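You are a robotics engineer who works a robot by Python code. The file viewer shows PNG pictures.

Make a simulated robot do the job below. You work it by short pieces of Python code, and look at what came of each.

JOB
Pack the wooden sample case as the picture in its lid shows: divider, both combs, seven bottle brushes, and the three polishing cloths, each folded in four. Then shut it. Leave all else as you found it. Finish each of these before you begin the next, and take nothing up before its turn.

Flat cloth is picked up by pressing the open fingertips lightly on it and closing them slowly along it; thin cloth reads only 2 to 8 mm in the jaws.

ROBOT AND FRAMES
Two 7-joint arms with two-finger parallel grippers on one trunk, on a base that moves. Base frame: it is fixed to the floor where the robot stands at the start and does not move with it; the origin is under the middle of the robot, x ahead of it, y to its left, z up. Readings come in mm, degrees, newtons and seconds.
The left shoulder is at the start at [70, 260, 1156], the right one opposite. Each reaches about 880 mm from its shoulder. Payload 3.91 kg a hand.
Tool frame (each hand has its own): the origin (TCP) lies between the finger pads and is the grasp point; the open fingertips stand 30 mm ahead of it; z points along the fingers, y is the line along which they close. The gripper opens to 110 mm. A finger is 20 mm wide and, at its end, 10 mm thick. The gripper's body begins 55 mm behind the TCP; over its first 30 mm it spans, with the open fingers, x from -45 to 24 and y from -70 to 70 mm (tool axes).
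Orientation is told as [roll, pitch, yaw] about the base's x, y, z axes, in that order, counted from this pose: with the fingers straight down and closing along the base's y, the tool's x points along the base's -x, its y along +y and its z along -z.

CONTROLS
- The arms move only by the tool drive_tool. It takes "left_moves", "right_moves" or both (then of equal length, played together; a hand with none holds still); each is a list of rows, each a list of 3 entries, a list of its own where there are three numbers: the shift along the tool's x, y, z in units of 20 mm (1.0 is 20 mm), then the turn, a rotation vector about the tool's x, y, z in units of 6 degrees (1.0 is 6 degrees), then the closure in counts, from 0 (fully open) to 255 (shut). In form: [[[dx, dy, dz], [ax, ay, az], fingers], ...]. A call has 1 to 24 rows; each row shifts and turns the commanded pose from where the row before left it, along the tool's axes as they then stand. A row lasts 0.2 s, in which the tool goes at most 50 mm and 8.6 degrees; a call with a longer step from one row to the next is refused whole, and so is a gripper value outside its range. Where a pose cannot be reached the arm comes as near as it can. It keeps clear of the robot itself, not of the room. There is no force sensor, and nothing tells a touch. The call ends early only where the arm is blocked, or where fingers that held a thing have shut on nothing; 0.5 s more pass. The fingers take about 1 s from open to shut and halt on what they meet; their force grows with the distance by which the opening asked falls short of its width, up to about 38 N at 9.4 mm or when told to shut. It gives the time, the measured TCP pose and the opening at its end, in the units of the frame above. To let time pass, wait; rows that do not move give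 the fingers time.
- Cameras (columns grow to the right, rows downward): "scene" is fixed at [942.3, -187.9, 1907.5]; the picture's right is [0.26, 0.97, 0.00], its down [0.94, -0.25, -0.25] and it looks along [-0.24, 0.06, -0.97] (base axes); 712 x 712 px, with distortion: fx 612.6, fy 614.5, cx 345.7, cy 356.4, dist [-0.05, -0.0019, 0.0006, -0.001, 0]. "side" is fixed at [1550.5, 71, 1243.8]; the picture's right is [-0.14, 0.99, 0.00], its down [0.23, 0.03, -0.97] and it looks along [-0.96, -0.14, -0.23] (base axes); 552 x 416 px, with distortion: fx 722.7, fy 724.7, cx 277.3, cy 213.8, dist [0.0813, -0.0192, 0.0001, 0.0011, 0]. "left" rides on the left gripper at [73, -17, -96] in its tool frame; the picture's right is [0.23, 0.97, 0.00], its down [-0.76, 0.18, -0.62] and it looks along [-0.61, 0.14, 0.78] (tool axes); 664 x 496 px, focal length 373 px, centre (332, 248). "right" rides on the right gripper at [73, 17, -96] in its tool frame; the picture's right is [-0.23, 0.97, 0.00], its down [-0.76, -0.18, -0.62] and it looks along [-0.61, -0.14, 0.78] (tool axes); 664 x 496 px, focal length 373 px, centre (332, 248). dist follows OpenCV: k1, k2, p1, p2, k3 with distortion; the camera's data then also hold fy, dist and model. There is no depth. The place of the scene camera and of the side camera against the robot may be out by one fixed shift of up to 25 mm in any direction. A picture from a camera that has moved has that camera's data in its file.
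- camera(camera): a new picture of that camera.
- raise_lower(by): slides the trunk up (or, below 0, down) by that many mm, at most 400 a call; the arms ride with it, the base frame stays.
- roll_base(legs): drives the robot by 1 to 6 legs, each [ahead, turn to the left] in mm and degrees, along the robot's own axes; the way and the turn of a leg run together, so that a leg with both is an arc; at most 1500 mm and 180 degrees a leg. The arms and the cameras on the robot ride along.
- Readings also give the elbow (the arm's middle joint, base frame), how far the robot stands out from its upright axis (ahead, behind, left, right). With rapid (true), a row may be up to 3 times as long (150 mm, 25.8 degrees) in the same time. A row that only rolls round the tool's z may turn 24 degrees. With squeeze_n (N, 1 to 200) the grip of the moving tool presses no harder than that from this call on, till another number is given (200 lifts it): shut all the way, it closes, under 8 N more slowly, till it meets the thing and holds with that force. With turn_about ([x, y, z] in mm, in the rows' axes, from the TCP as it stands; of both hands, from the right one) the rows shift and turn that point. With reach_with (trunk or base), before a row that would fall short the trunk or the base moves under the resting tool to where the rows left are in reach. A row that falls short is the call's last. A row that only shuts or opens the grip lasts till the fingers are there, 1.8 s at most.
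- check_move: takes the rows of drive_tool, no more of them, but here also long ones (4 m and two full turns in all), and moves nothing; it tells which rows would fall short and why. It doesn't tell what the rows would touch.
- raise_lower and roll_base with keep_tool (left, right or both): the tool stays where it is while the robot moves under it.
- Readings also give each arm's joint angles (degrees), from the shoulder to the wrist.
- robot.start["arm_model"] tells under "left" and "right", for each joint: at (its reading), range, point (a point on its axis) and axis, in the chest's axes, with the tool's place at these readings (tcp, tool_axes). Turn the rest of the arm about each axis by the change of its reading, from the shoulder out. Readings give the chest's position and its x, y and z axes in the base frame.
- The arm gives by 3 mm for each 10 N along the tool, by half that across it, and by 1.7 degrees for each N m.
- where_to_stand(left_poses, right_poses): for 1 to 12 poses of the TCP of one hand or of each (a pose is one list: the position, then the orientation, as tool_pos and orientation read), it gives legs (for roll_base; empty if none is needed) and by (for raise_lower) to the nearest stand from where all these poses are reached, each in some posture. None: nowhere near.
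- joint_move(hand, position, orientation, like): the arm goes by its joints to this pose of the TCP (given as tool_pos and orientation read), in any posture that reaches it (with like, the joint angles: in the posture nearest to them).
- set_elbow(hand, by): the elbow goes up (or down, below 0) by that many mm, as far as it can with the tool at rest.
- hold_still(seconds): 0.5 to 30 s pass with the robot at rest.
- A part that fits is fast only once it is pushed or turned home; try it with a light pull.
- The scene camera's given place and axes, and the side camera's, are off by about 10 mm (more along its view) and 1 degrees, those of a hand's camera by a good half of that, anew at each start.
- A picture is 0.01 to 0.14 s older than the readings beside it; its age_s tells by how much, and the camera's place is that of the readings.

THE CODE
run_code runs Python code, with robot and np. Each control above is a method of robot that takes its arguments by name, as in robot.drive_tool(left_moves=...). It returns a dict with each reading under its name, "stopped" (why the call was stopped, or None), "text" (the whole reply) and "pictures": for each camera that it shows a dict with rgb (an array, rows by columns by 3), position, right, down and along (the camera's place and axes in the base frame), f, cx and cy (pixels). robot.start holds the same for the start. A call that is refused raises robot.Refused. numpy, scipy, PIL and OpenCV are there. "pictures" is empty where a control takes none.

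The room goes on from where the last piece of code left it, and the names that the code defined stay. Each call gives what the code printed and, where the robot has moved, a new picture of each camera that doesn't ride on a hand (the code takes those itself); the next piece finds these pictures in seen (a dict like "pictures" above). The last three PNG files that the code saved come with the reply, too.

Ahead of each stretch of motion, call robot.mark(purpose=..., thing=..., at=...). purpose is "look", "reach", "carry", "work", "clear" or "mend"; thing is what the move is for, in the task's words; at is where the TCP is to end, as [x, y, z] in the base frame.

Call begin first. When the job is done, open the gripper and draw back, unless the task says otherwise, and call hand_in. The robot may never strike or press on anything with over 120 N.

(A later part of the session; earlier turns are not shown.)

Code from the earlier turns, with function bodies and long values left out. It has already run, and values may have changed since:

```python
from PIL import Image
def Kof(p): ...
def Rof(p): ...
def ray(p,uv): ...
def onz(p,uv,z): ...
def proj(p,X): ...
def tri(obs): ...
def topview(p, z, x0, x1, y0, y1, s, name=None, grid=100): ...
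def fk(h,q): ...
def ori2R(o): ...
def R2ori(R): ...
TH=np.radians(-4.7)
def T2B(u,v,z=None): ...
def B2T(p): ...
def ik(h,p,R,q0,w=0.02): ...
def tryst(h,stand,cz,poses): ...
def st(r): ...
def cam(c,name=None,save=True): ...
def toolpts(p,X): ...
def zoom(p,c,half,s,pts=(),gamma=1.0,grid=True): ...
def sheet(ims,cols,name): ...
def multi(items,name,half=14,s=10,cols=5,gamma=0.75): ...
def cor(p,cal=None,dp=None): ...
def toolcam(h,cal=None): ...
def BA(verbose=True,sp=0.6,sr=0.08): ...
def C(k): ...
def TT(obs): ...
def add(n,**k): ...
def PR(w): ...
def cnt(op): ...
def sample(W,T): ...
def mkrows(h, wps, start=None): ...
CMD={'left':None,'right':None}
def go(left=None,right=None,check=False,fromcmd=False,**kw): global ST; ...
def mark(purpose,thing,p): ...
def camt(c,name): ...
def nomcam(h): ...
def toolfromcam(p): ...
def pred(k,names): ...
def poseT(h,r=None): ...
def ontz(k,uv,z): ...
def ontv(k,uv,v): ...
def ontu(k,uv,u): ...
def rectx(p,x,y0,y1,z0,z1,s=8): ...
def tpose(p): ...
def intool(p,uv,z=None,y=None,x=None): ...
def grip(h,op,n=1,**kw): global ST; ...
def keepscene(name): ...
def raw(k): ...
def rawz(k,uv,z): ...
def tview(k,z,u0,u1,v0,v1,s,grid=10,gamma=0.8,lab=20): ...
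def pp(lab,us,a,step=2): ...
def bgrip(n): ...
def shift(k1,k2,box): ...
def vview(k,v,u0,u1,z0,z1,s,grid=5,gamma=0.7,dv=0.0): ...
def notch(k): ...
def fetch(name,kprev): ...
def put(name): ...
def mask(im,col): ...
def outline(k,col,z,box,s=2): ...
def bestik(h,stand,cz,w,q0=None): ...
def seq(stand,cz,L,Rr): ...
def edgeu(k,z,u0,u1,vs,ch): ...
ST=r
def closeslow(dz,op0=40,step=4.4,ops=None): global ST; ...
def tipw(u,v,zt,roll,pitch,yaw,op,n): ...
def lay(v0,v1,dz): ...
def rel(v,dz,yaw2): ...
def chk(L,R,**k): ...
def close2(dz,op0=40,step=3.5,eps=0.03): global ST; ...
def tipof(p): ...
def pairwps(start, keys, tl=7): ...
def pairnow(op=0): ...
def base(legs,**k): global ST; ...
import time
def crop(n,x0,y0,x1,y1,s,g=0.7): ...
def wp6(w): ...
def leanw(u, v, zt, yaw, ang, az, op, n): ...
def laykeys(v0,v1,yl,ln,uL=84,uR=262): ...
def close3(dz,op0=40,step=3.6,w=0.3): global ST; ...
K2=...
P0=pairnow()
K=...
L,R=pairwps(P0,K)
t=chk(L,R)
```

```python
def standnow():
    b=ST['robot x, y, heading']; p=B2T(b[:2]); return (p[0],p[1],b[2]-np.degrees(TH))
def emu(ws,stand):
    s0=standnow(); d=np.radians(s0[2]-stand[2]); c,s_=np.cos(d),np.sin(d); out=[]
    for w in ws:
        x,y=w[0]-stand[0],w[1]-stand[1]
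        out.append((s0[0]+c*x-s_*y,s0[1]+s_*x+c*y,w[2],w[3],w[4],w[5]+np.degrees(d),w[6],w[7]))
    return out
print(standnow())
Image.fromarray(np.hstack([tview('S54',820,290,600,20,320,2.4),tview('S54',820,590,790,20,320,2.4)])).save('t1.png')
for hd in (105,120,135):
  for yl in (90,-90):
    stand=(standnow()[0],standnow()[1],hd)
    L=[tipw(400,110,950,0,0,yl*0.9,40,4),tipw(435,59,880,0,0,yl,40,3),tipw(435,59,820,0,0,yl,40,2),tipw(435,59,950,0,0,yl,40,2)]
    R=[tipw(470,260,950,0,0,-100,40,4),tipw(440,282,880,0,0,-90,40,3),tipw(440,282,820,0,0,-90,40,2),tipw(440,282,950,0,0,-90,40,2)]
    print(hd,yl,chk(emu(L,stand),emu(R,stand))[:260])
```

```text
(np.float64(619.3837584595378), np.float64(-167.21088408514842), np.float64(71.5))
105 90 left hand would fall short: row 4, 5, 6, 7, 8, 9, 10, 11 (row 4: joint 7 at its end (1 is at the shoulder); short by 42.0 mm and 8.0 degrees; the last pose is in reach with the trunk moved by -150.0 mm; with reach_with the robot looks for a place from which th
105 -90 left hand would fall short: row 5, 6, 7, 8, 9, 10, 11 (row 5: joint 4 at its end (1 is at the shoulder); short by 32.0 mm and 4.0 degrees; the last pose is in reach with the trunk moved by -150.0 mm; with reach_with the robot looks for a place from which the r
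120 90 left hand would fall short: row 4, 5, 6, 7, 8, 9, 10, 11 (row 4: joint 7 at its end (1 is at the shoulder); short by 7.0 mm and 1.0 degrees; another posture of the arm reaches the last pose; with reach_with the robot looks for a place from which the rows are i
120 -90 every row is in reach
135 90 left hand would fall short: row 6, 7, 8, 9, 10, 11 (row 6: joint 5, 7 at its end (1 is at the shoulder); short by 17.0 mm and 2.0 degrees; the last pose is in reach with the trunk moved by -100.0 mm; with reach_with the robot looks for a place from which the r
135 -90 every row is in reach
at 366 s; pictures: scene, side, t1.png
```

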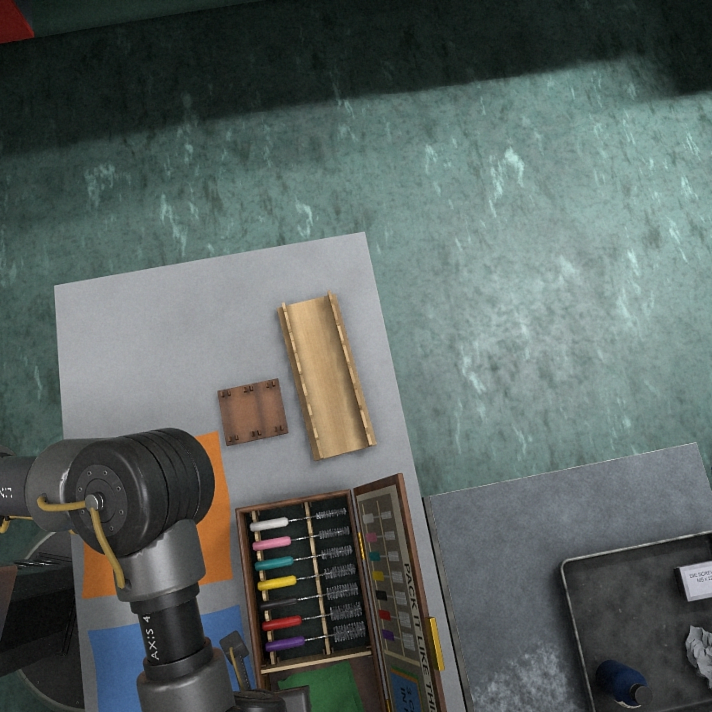

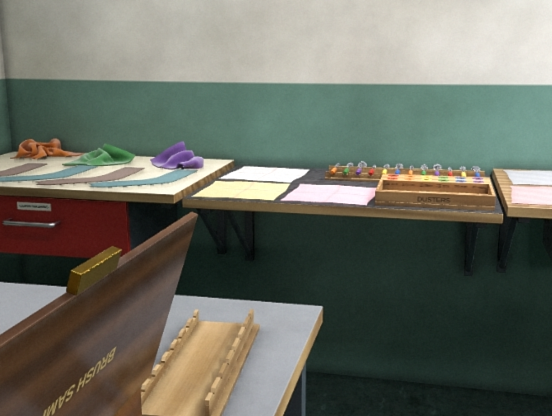

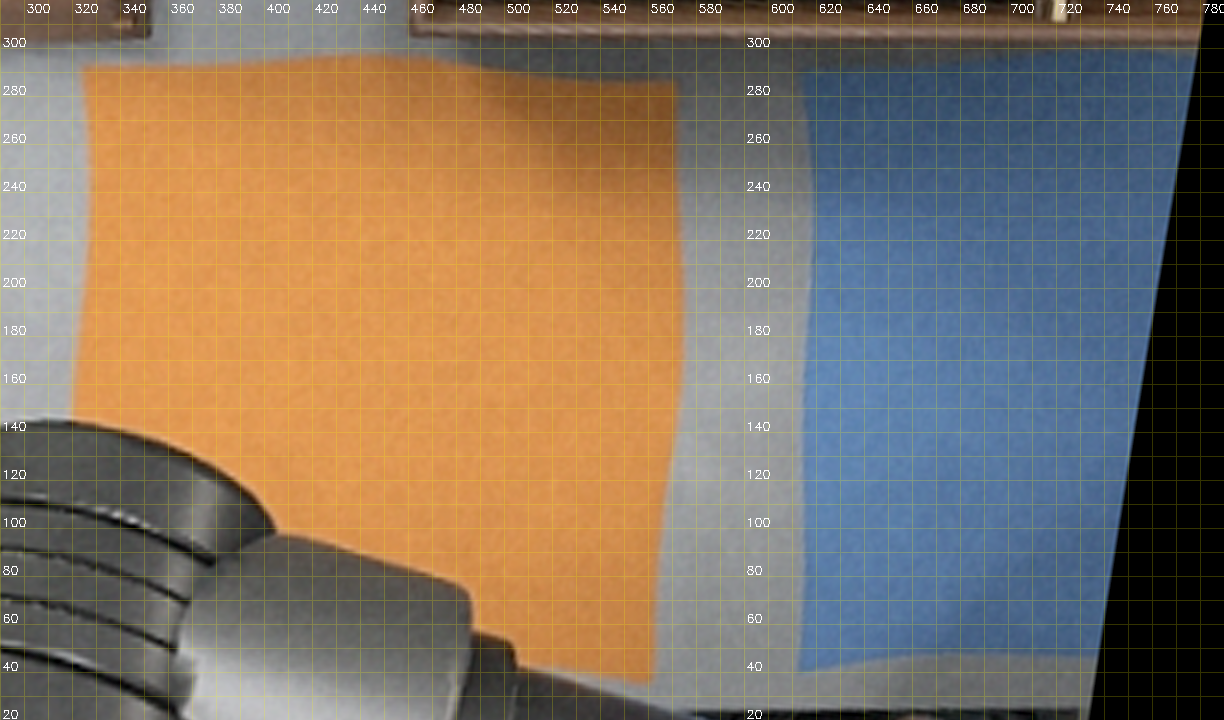

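```python
for hd in (122,128,134):
    stand=(standnow()[0],standnow()[1],hd)
    L=[tipw(400,110,950,0,0,-80,40,3),tipw(433,59,820,0,0,-90,40,2),tipw(410,55,900,0,0,-90,40,1),tipw(240,50,950,0,0,-90,40,2),leanw(310,50,900,-90,8,180,0,1),leanw(378,50,829,-90,16,180,0,2),leanw(370,60,890,-90,8,180,0,1),tipw(275,160,870,0,-7,0,40,3),tipw(275,160,820,0,-7,0,40,1),tipw(275,160,950,0,-7,0,40,1)]
    R=[tipw(470,260,950,0,0,-100,40,3),tipw(442,282,820,0,0,-90,40,2),tipw(419,278,900,0,0,-90,40,1),tipw(240,272,950,0,0,-90,40,2),leanw(310,272,900,-90,8,180,0,1),leanw(378,272,829,-90,16,180,0,2),leanw(380,265,890,-90,8,180,0,1),tipw(380,160,870,0,-7,-180,40,3),tipw(380,160,820,0,-7,-180,40,1),tipw(380,160,950,0,-7,-180,40,1)]
    print(hd,chk(emu(L,stand),emu(R,stand))[:400])
```

```text
122 right hand would fall short: row 8 (row 8: the arm would meet the robot's body; short by 5.0 mm and 0.0 degrees; another posture of the arm reaches the last pose; with reach_with the robot looks for a place from which the rows are in reach)
128 every row is in reach
134 every row is in reach
at 366 s; pictures: scene, side
```

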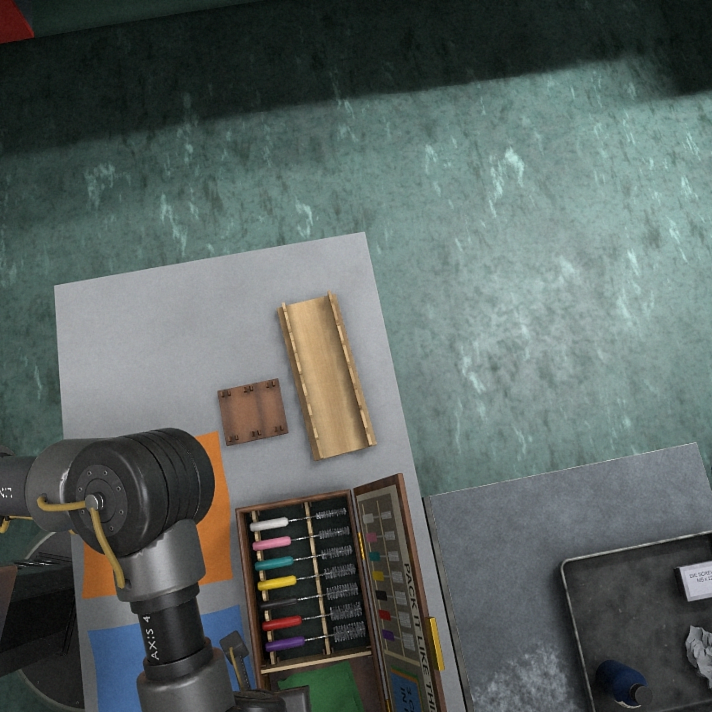

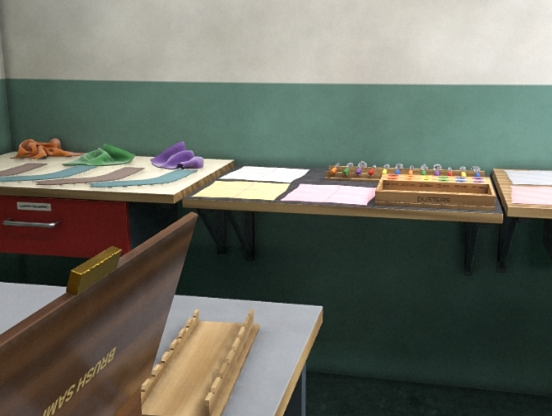

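```python
mark('reach','orange polishing cloth',(433,59,851))
base([[0,61.5]])
y0=CMD['left'][5]
L=[tipw(310,110,975,0,-3,y0-62,36,9),tipw(410,66,915,0,0,-72,40,9),tipw(433,59.5,885,0,0,-92,40,4)]
R=[tipw(360,275,985,0,-3,-105,36,9),tipw(430,281,925,0,0,-94,40,9),tipw(442,281,890,0,0,-92,40,4)]
t=chk(L,R); print(t)
if 'every row' in t:
    go(left=L,right=R,fromcmd=True)
    pl=camt('left','L81'); pr=camt('right','R81')
    Image.fromarray(np.hstack([tview('R81',820,300,590,20,320,2.4),tview('L81',820,300,590,20,320,2.4)])).save('t1.png')
```

```text
None t 369.4 base [ 622.1 -167.2] 132.9 chest z 1155.0
[ 213.8  174.1 1029.5    0.2   -7.    60.7] [ 269.3  272.1 1029.8    0.1   -7.1 -119.7] 30.8 31.0
every row is in reach
left_moves 22 rows, max step 15.4 8.5
right_moves 22 rows, max step 11.7 1.9
left at [432.7  59.3 914.9   0.    0.  -92.2] err [-0.3 -0.2 -0.1  0.   0.  -0.2] open 39.8 q [117.0, -12.0, -109.0, 128.0, -55.0, 7.0, 3.0]
right at [442.3 280.6 919.9   0.   -0.2 -92.1] err [ 0.3 -0.4 -0.1  0.  -0.2 -0.1] open 40.0 q [116.0, 22.0, -123.0, 120.0, -59.0, 10.0, 49.0]
stopped None t 374.3 chest z 1155.4
L81 cam in tool [71.09, -17.67, -95.8] age 0.028
R81 cam in tool [71.91, 16.36, -95.75] age 0.036
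at 374 s; pictures: scene, side, L81.png, R81.png, t1.png
```

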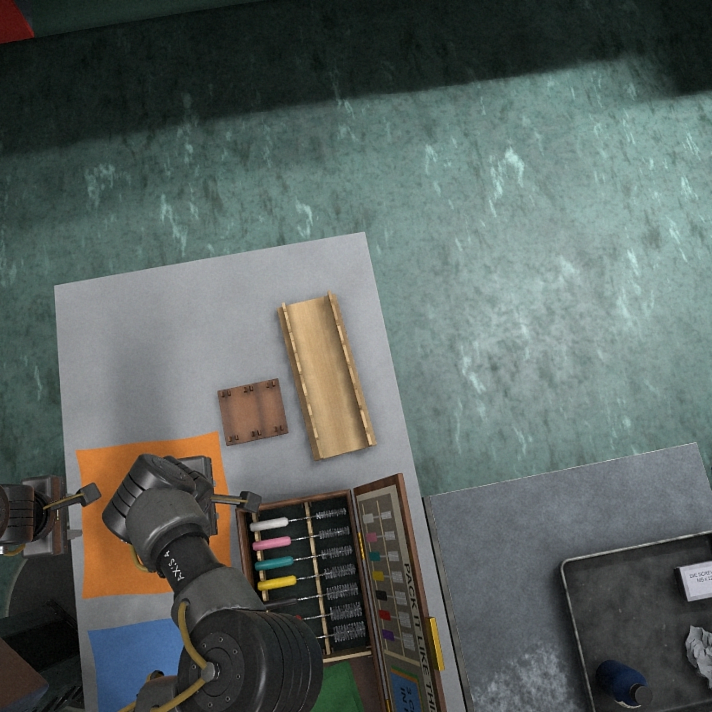

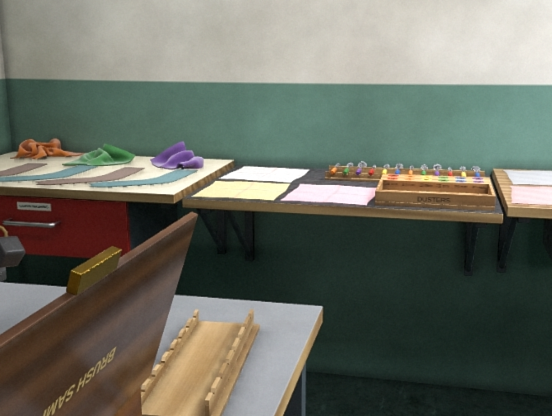

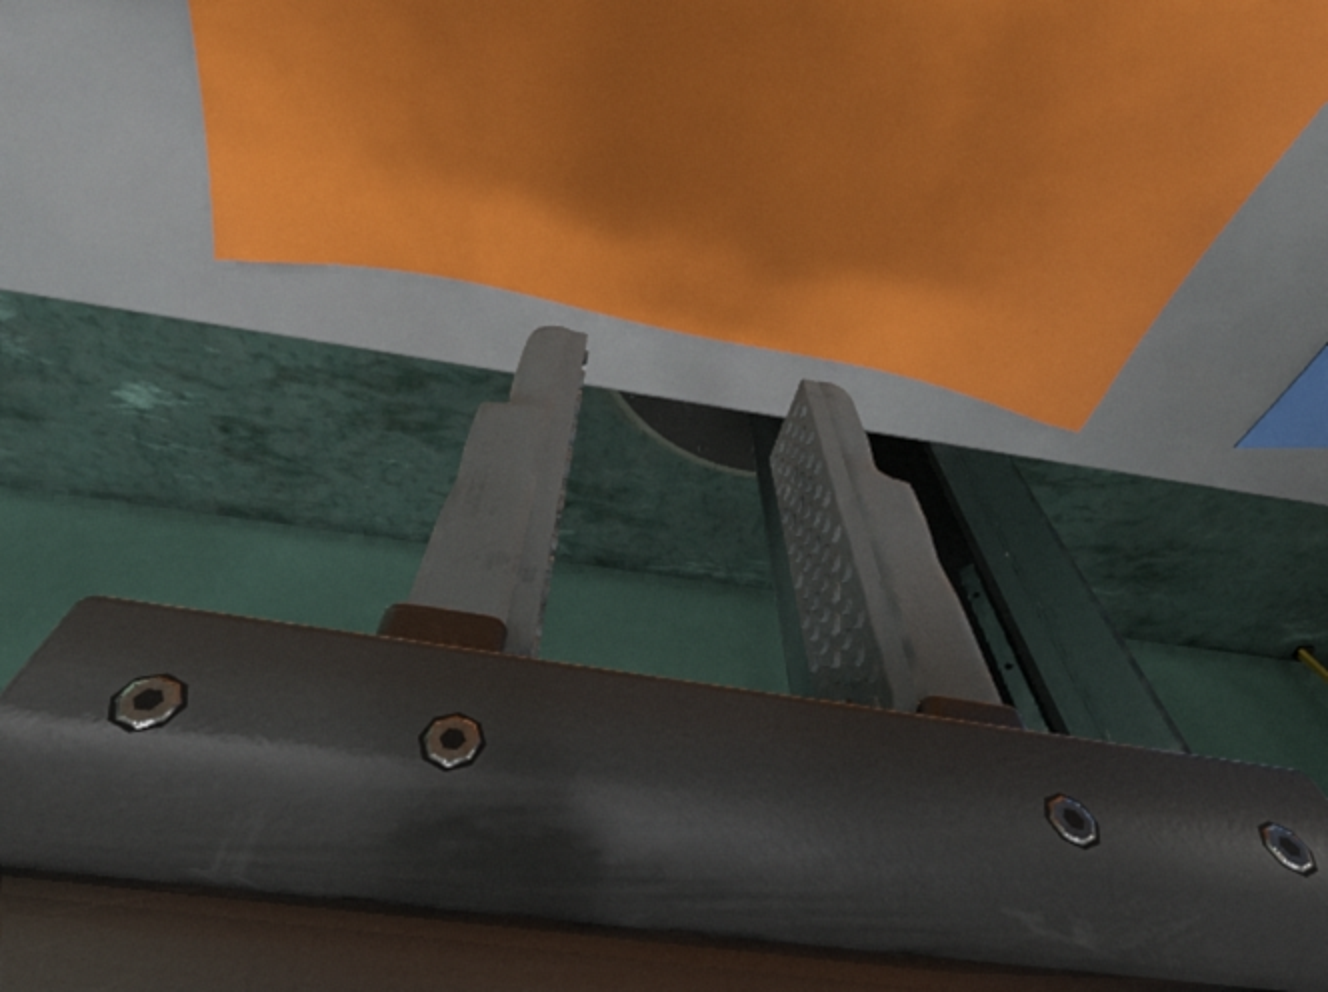

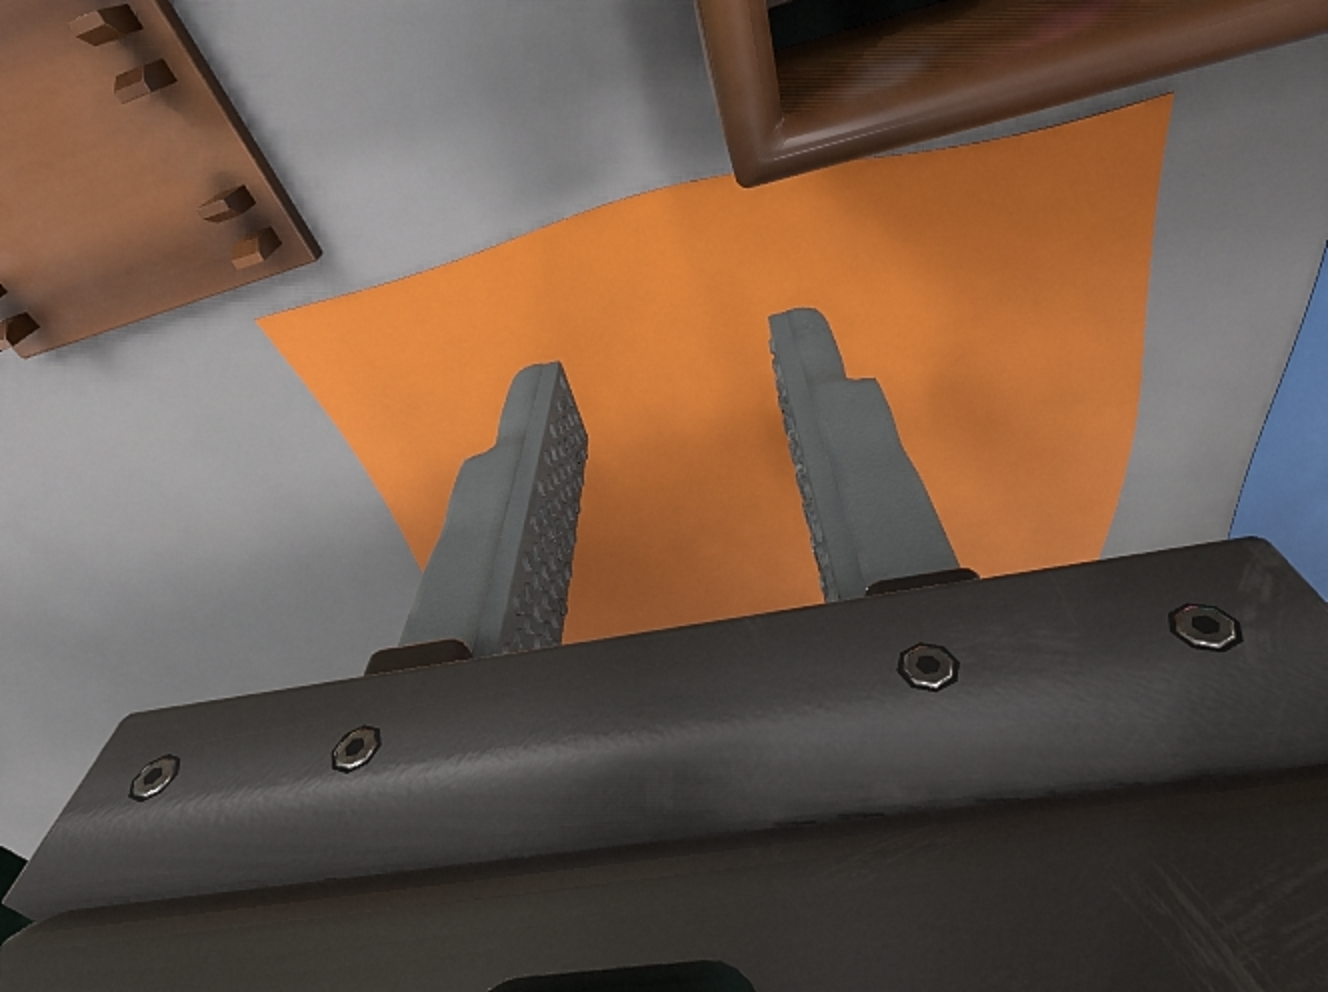

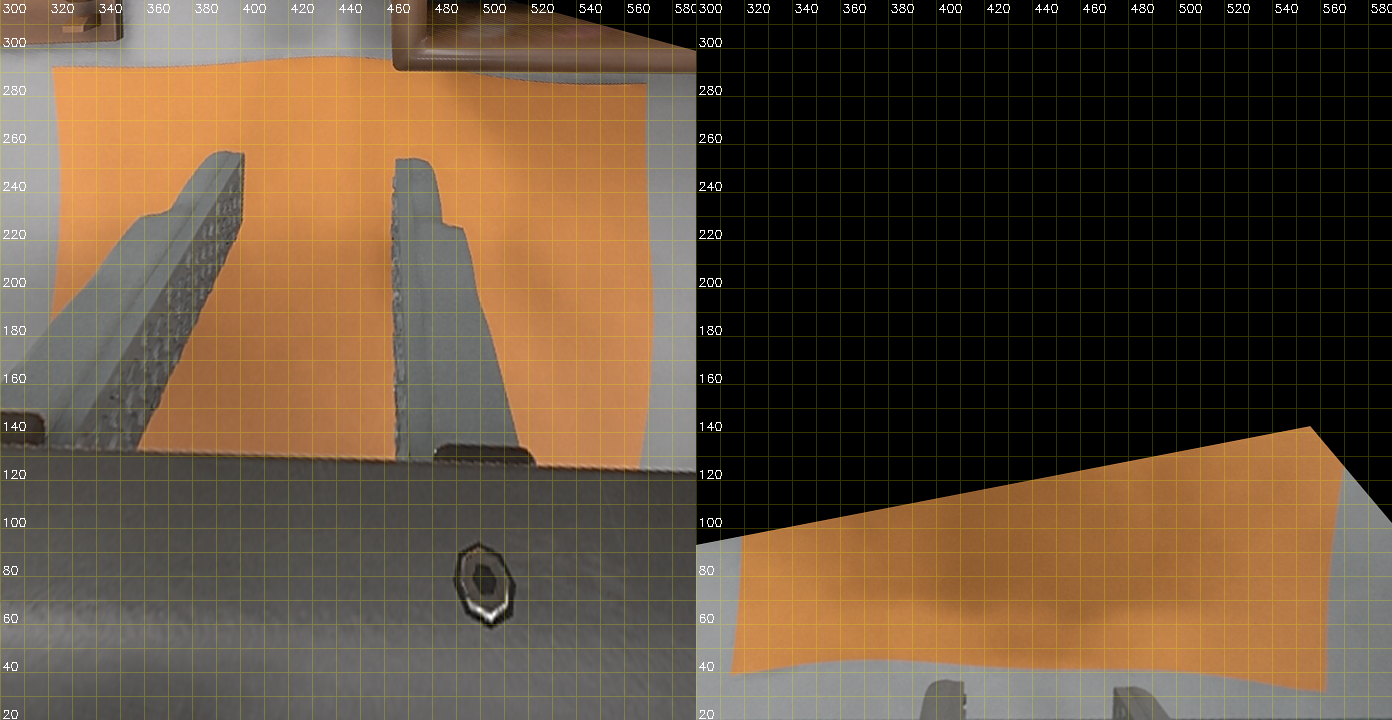

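```python
L=[tipw(431.8,58,838,0,0,-92,40,3),tipw(431.5,58,819.0,0,0,-92,40,4)]
R=[tipw(439,281,840,0,0,-92,40,3),tipw(438.5,281,819.8,0,0,-92,40,4)]
mark('reach','orange polishing cloth',L[-1])
go(left=L,right=R,fromcmd=True)
lag={h:poseT(h)[2]-CMD[h][2] for h in ('left','right')}; print(lag)
close2({h:float(np.clip(lag[h]-2.2,-2,1)) for h in lag},op0=40,step=4.6,eps=0.03)
pl=camt('left','L82'); pr=camt('right','R82')
```

```text
left_moves 7 rows, max step 18.9 0.0
right_moves 7 rows, max step 20.1 0.0
left at [431.2  57.8 851.2   0.    0.1 -92. ] err [-0.3 -0.2  2.2  0.   0.1  0. ] open 39.8 q [108.0, -15.0, -116.0, 125.0, -55.0, -2.0, 0.0]
right at [438.9 280.9 851.6  -0.1  -0.2 -92.1] err [ 0.4 -0.1  1.8 -0.1 -0.2 -0.1] open 40.0 q [108.0, 20.0, -127.0, 117.0, -55.0, 2.0, 47.0]
stopped None t 376.2 chest z 1155.3
{'left': np.float64(2.2499999999998863), 'right': np.float64(1.8000000000000682)}
left [431.1  57.9 851.2   0.    0.2 -91.9] lag 2.5 open 2.2
right [438.4 279.7 851.7  -0.3   0.1 -92.2] lag 2.6 open 2.2
None 395.0
L82 cam in tool [71.2, -17.46, -95.95] age 0.05
R82 cam in tool [71.91, 16.3, -95.86] age 0.025
at 395 s; pictures: scene, side, L82.png, R82.png
```

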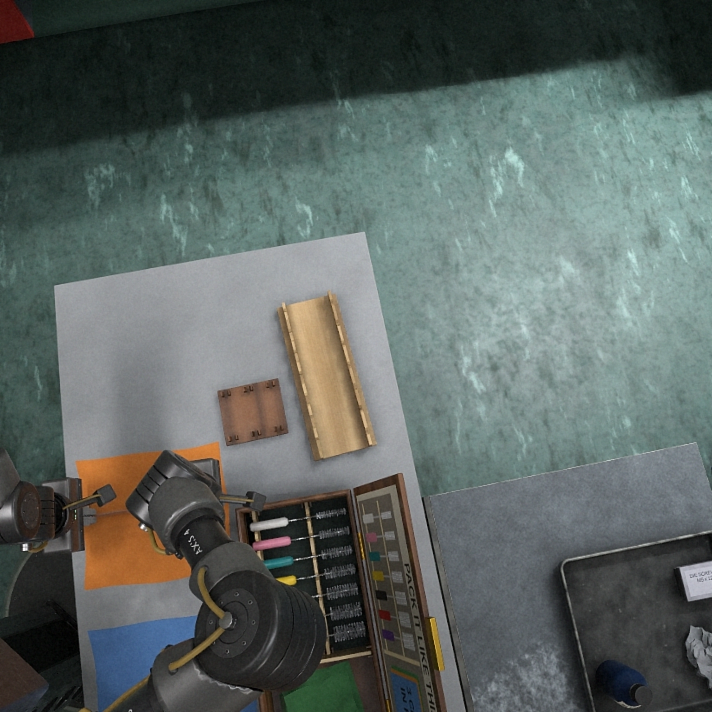

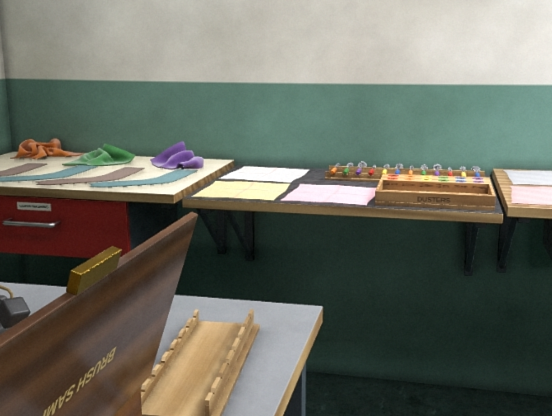

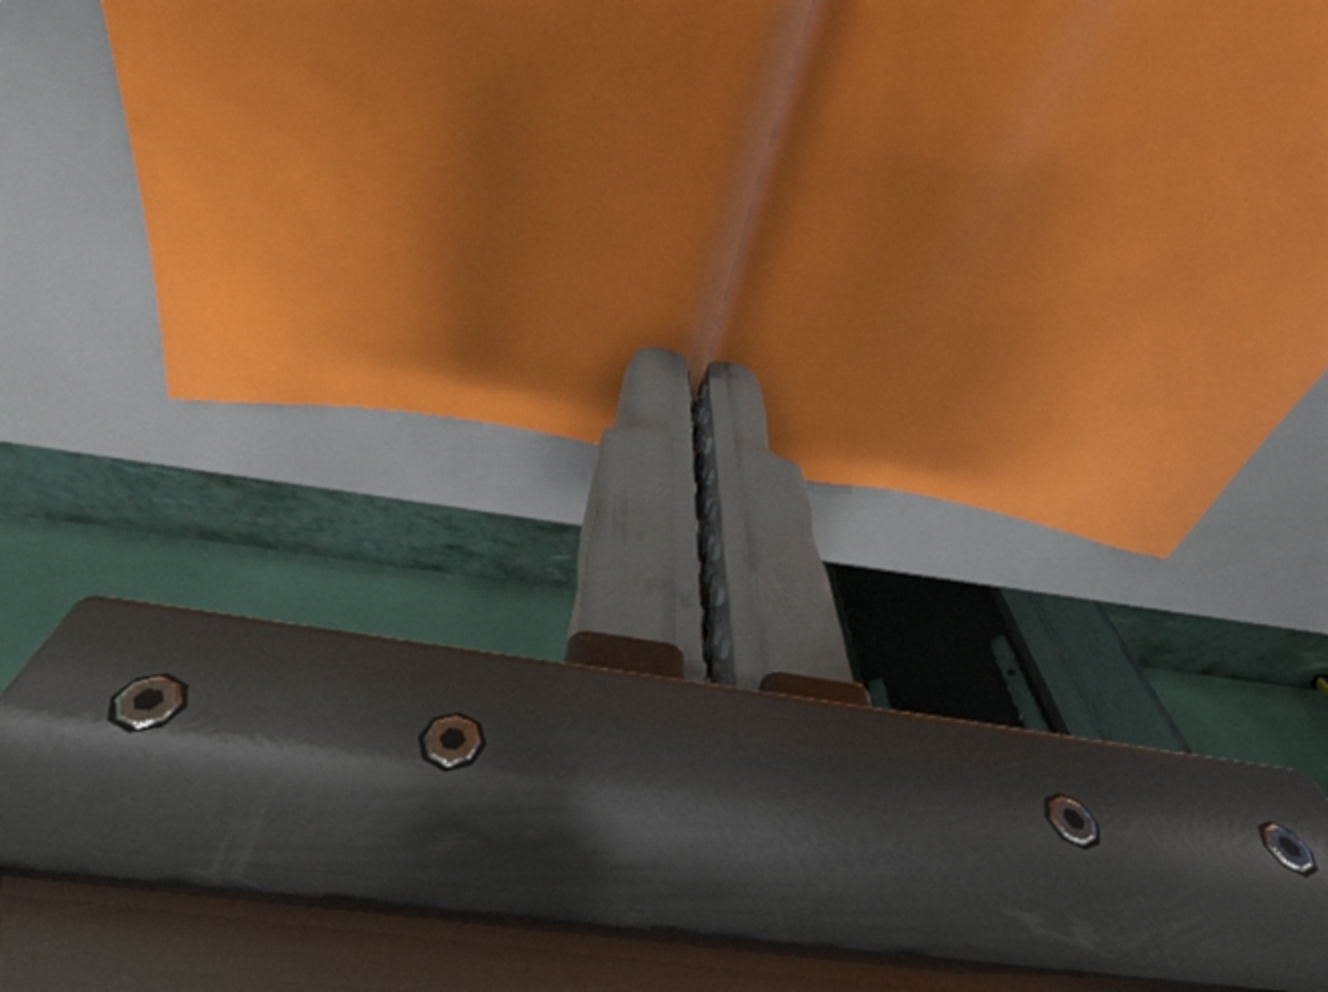

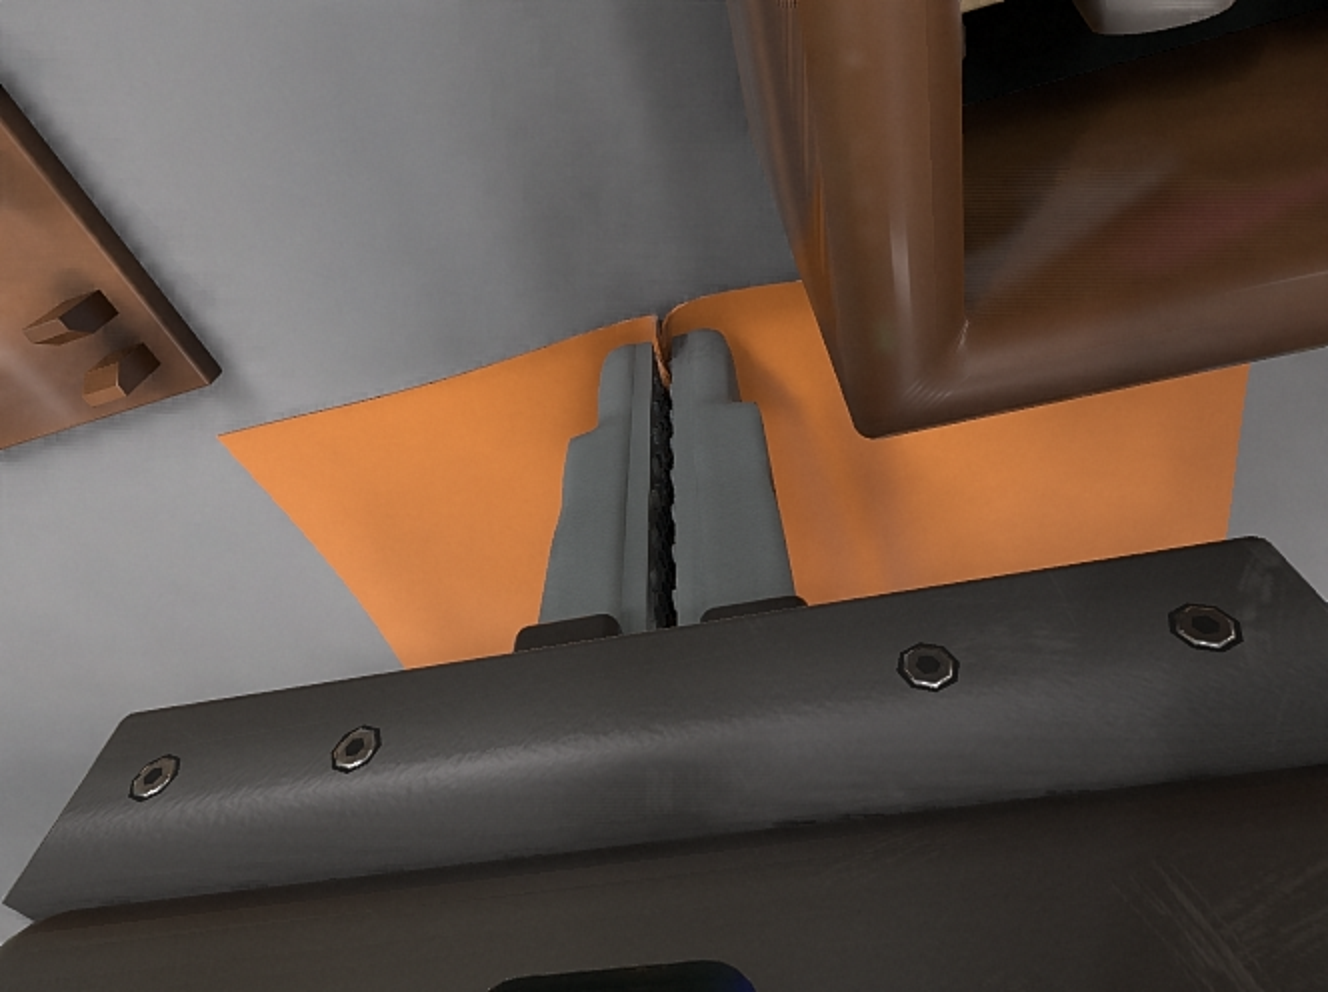

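```python
u0=232
L=[tipw(424,55,895,0,0,-91.5,0,6),tipw(375,52,946,0,0,-90.5,0,5),tipw(u0,50,951,0,0,-90,0,9)]
R=[tipw(429,276.5,895,0,0,-91.5,0,6),tipw(377,273.5,946,0,0,-90.5,0,5),tipw(u0,271.5,951,0,0,-90,0,9)]
t=chk(L,R); print(t)
if 'every row' in t:
    mark('work','orange polishing cloth',L[-1])
    go(left=L,right=R,fromcmd=True)
    time.sleep(1.5)
    pl=camt('left','L83'); pr=camt('right','R83')
prof=[(20,932,2,3),(60,908,7,3),(100,873,13,3),(128,844,18,3),(142,829,20,3)]
L=[leanw(u0+d,50,z,-90,a,180,0,n) for d,z,a,n in prof]; R=[leanw(u0+d,271.5,z,-90,a,180,0,n) for d,z,a,n in prof]
print(chk(L,R))
```

```text
every row is in reach
left_moves 20 rows, max step 19.4 0.2
right_moves 20 rows, max step 19.6 0.2
left at [231.8  50.  980.8   0.2   0.  -90. ] err [-0.2  0.  -0.2  0.2  0.   0. ] open 2.0 q [124.0, 18.0, -117.0, 124.0, -59.0, 18.0, -29.0]
right at [232.5 271.5 981.4  -0.2  -0.1 -90.1] err [ 0.5  0.   0.4 -0.2 -0.1 -0.1] open 2.2 q [116.0, -7.0, -126.0, 71.0, -61.0, 37.0, 32.0]
stopped None t 399.6 chest z 1154.8
L83 cam in tool [71.36, -17.67, -95.86] age 0.039
R83 cam in tool [71.68, 16.31, -95.88] age 0.047
every row is in reach
at 401 s; pictures: scene, side, L83.png, R83.png
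```

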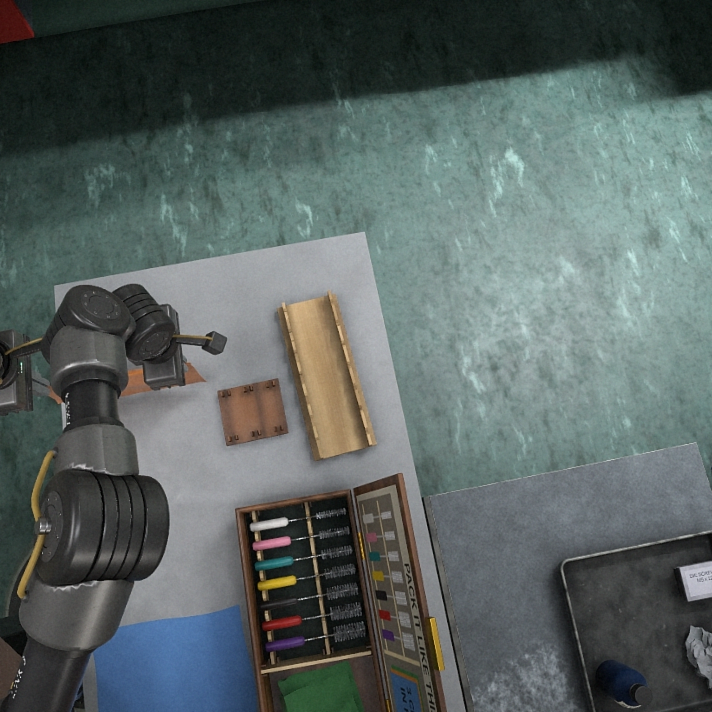

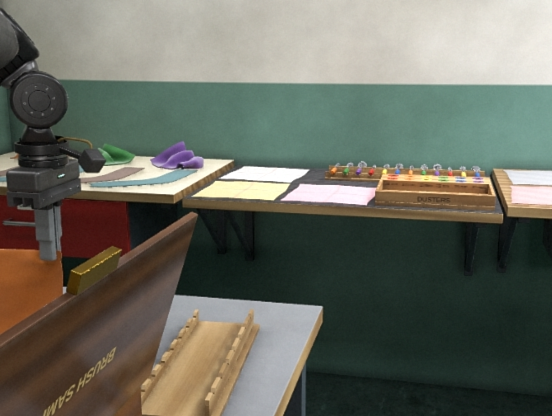

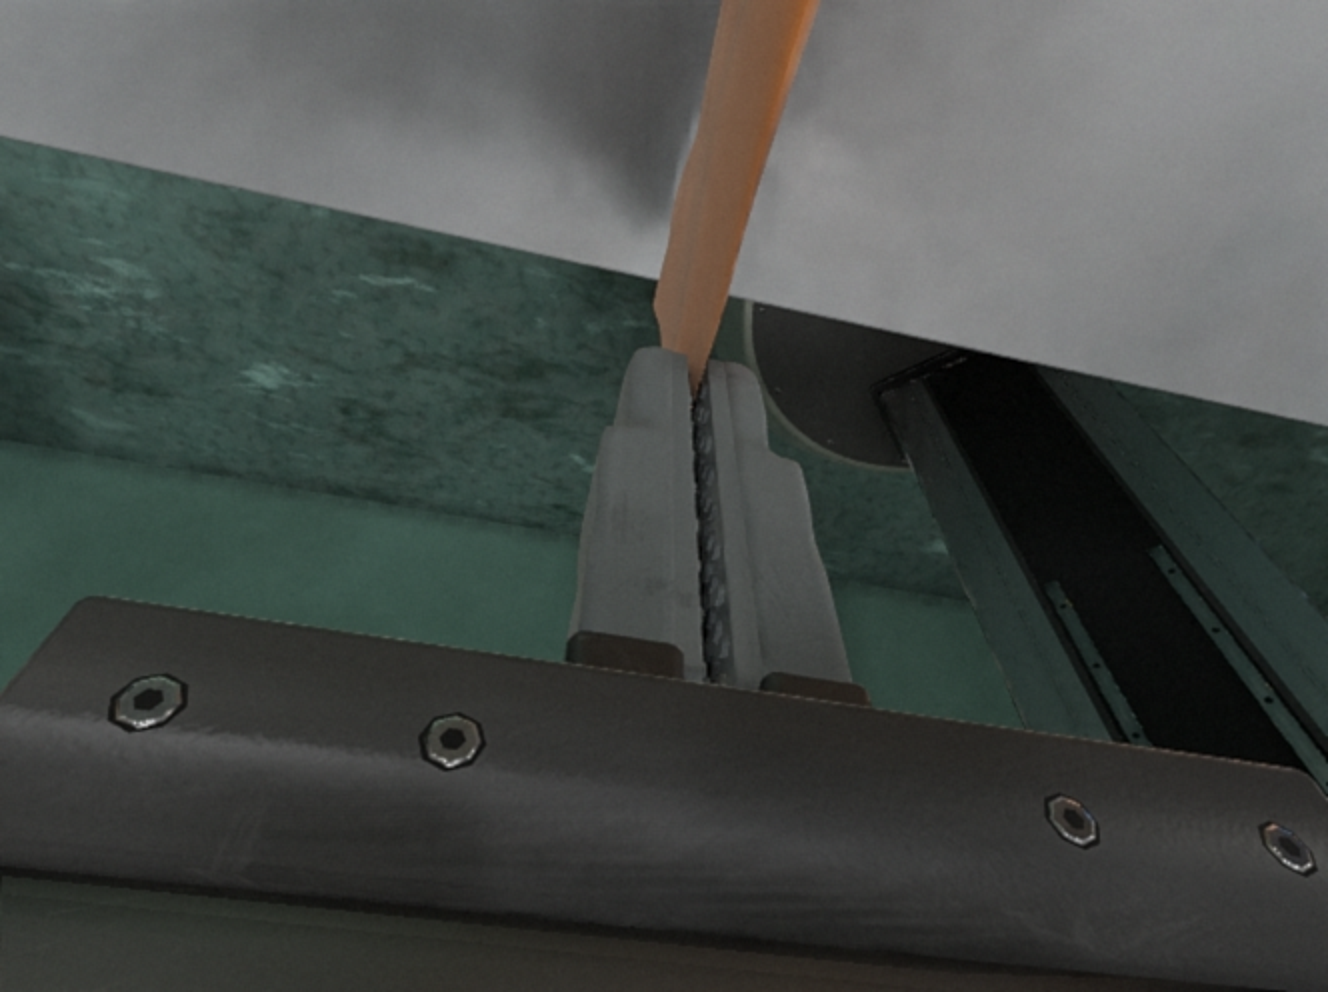

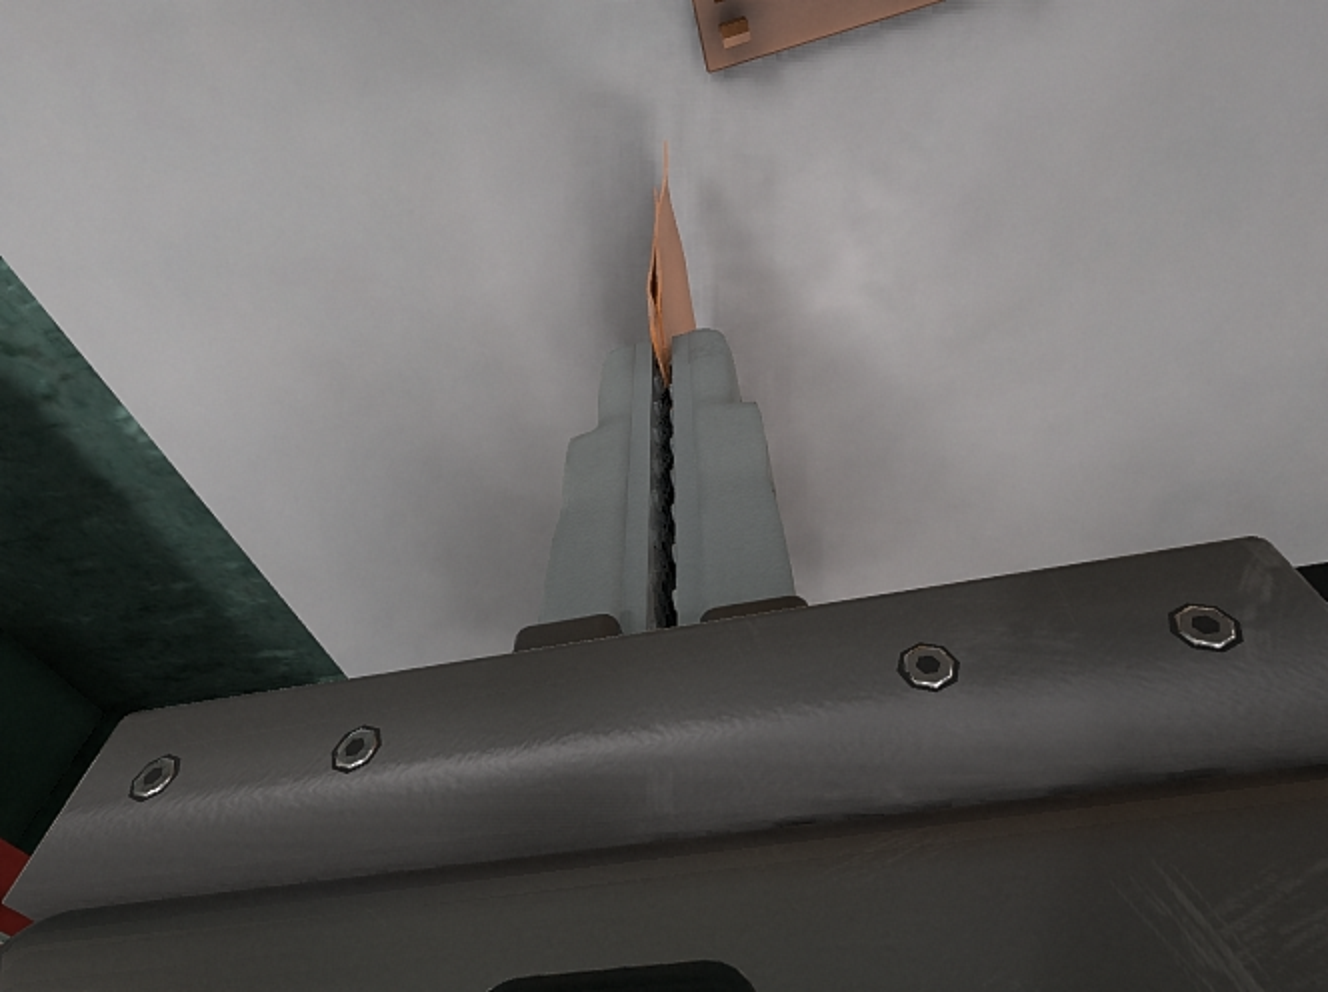

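```python
mark('work','orange polishing cloth',L[-1])
go(left=L,right=R,fromcmd=True)
pl=camt('left','L84'); pr=camt('right','R84')
ue=u0+142
L=[leanw(ue+1,50,829,-90,20,180,18,3),leanw(ue+9,50,853,-90,20,180,20,2),leanw(ue-8,62,888,-74,12,180,28,3),tipw(300,115,895,0,-3,-36,38,6),tipw(270,160,868,0,-7,0,40,6)]
R=[leanw(ue+1,271.5,829,-90,20,180,18,3),leanw(ue+9,271.5,853,-90,20,180,20,2),leanw(ue+14,262,888,-104,12,180,28,3),tipw(390,210,895,0,-3,-144,38,6),tipw(378,161,868,0,-5,-180,40,6)]
t=chk(L,R); print(t)
if 'every row' in t:
    mark('reach','orange polishing cloth',L[-1])
    go(left=L,right=R,fromcmd=True)
    pl=camt('left','L85'); pr=camt('right','R85')
    Image.fromarray(np.hstack([tview('R85',821,235,415,10,310,3),tview('L85',820,235,415,10,310,3)])).save('t1.png')
```

```text
left_moves 15 rows, max step 19.5 2.1
right_moves 15 rows, max step 19.5 2.1
left at [383.8  49.5 858.  -19.8   0.2 -90.1] err [-0.4 -0.5  0.9  0.2  0.2 -0.1] open 2.0 q [109.0, -23.0, -116.0, 125.0, -72.0, -0.0, 11.0]
right at [384.1 271.3 857.6 -19.8  -0.2 -90.2] err [-0.2 -0.2  0.4  0.2 -0.2 -0.2] open 2.2 q [105.0, 24.0, -125.0, 120.0, -44.0, -15.0, 42.0]
stopped None t 404.1 chest z 1155.8
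L84 cam in tool [71.08, -17.89, -95.54] age 0.026
R84 cam in tool [71.85, 16.32, -95.53] age 0.034
every row is in reach
left_moves 20 rows, max step 17.4 7.3
right_moves 20 rows, max step 15.5 7.4
left at [266.5 160.1 897.5   0.1  -7.2   0. ] err [ 0.1  0.1 -0.2  0.1 -0.2 -0. ] open 39.0 q [102.0, 8.0, -108.0, 98.0, -66.0, 15.0, 48.0]
right at [380.4 160.6 897.7  -0.2  -5.  179.8] err [ -0.2  -0.4  -0.2  -0.2   0.  359.8] open 39.2 q [110.0, 6.0, -114.0, 122.0, -59.0, 1.0, 157.0]
stopped None t 409.1 chest z 1154.5
L85 cam in tool [73.29, -18.54, -96.08] age 0.048
R85 cam in tool [71.87, 17.7, -95.69] age 0.023
at 409 s; pictures: scene, side, L85.png, R85.png, t1.png
```

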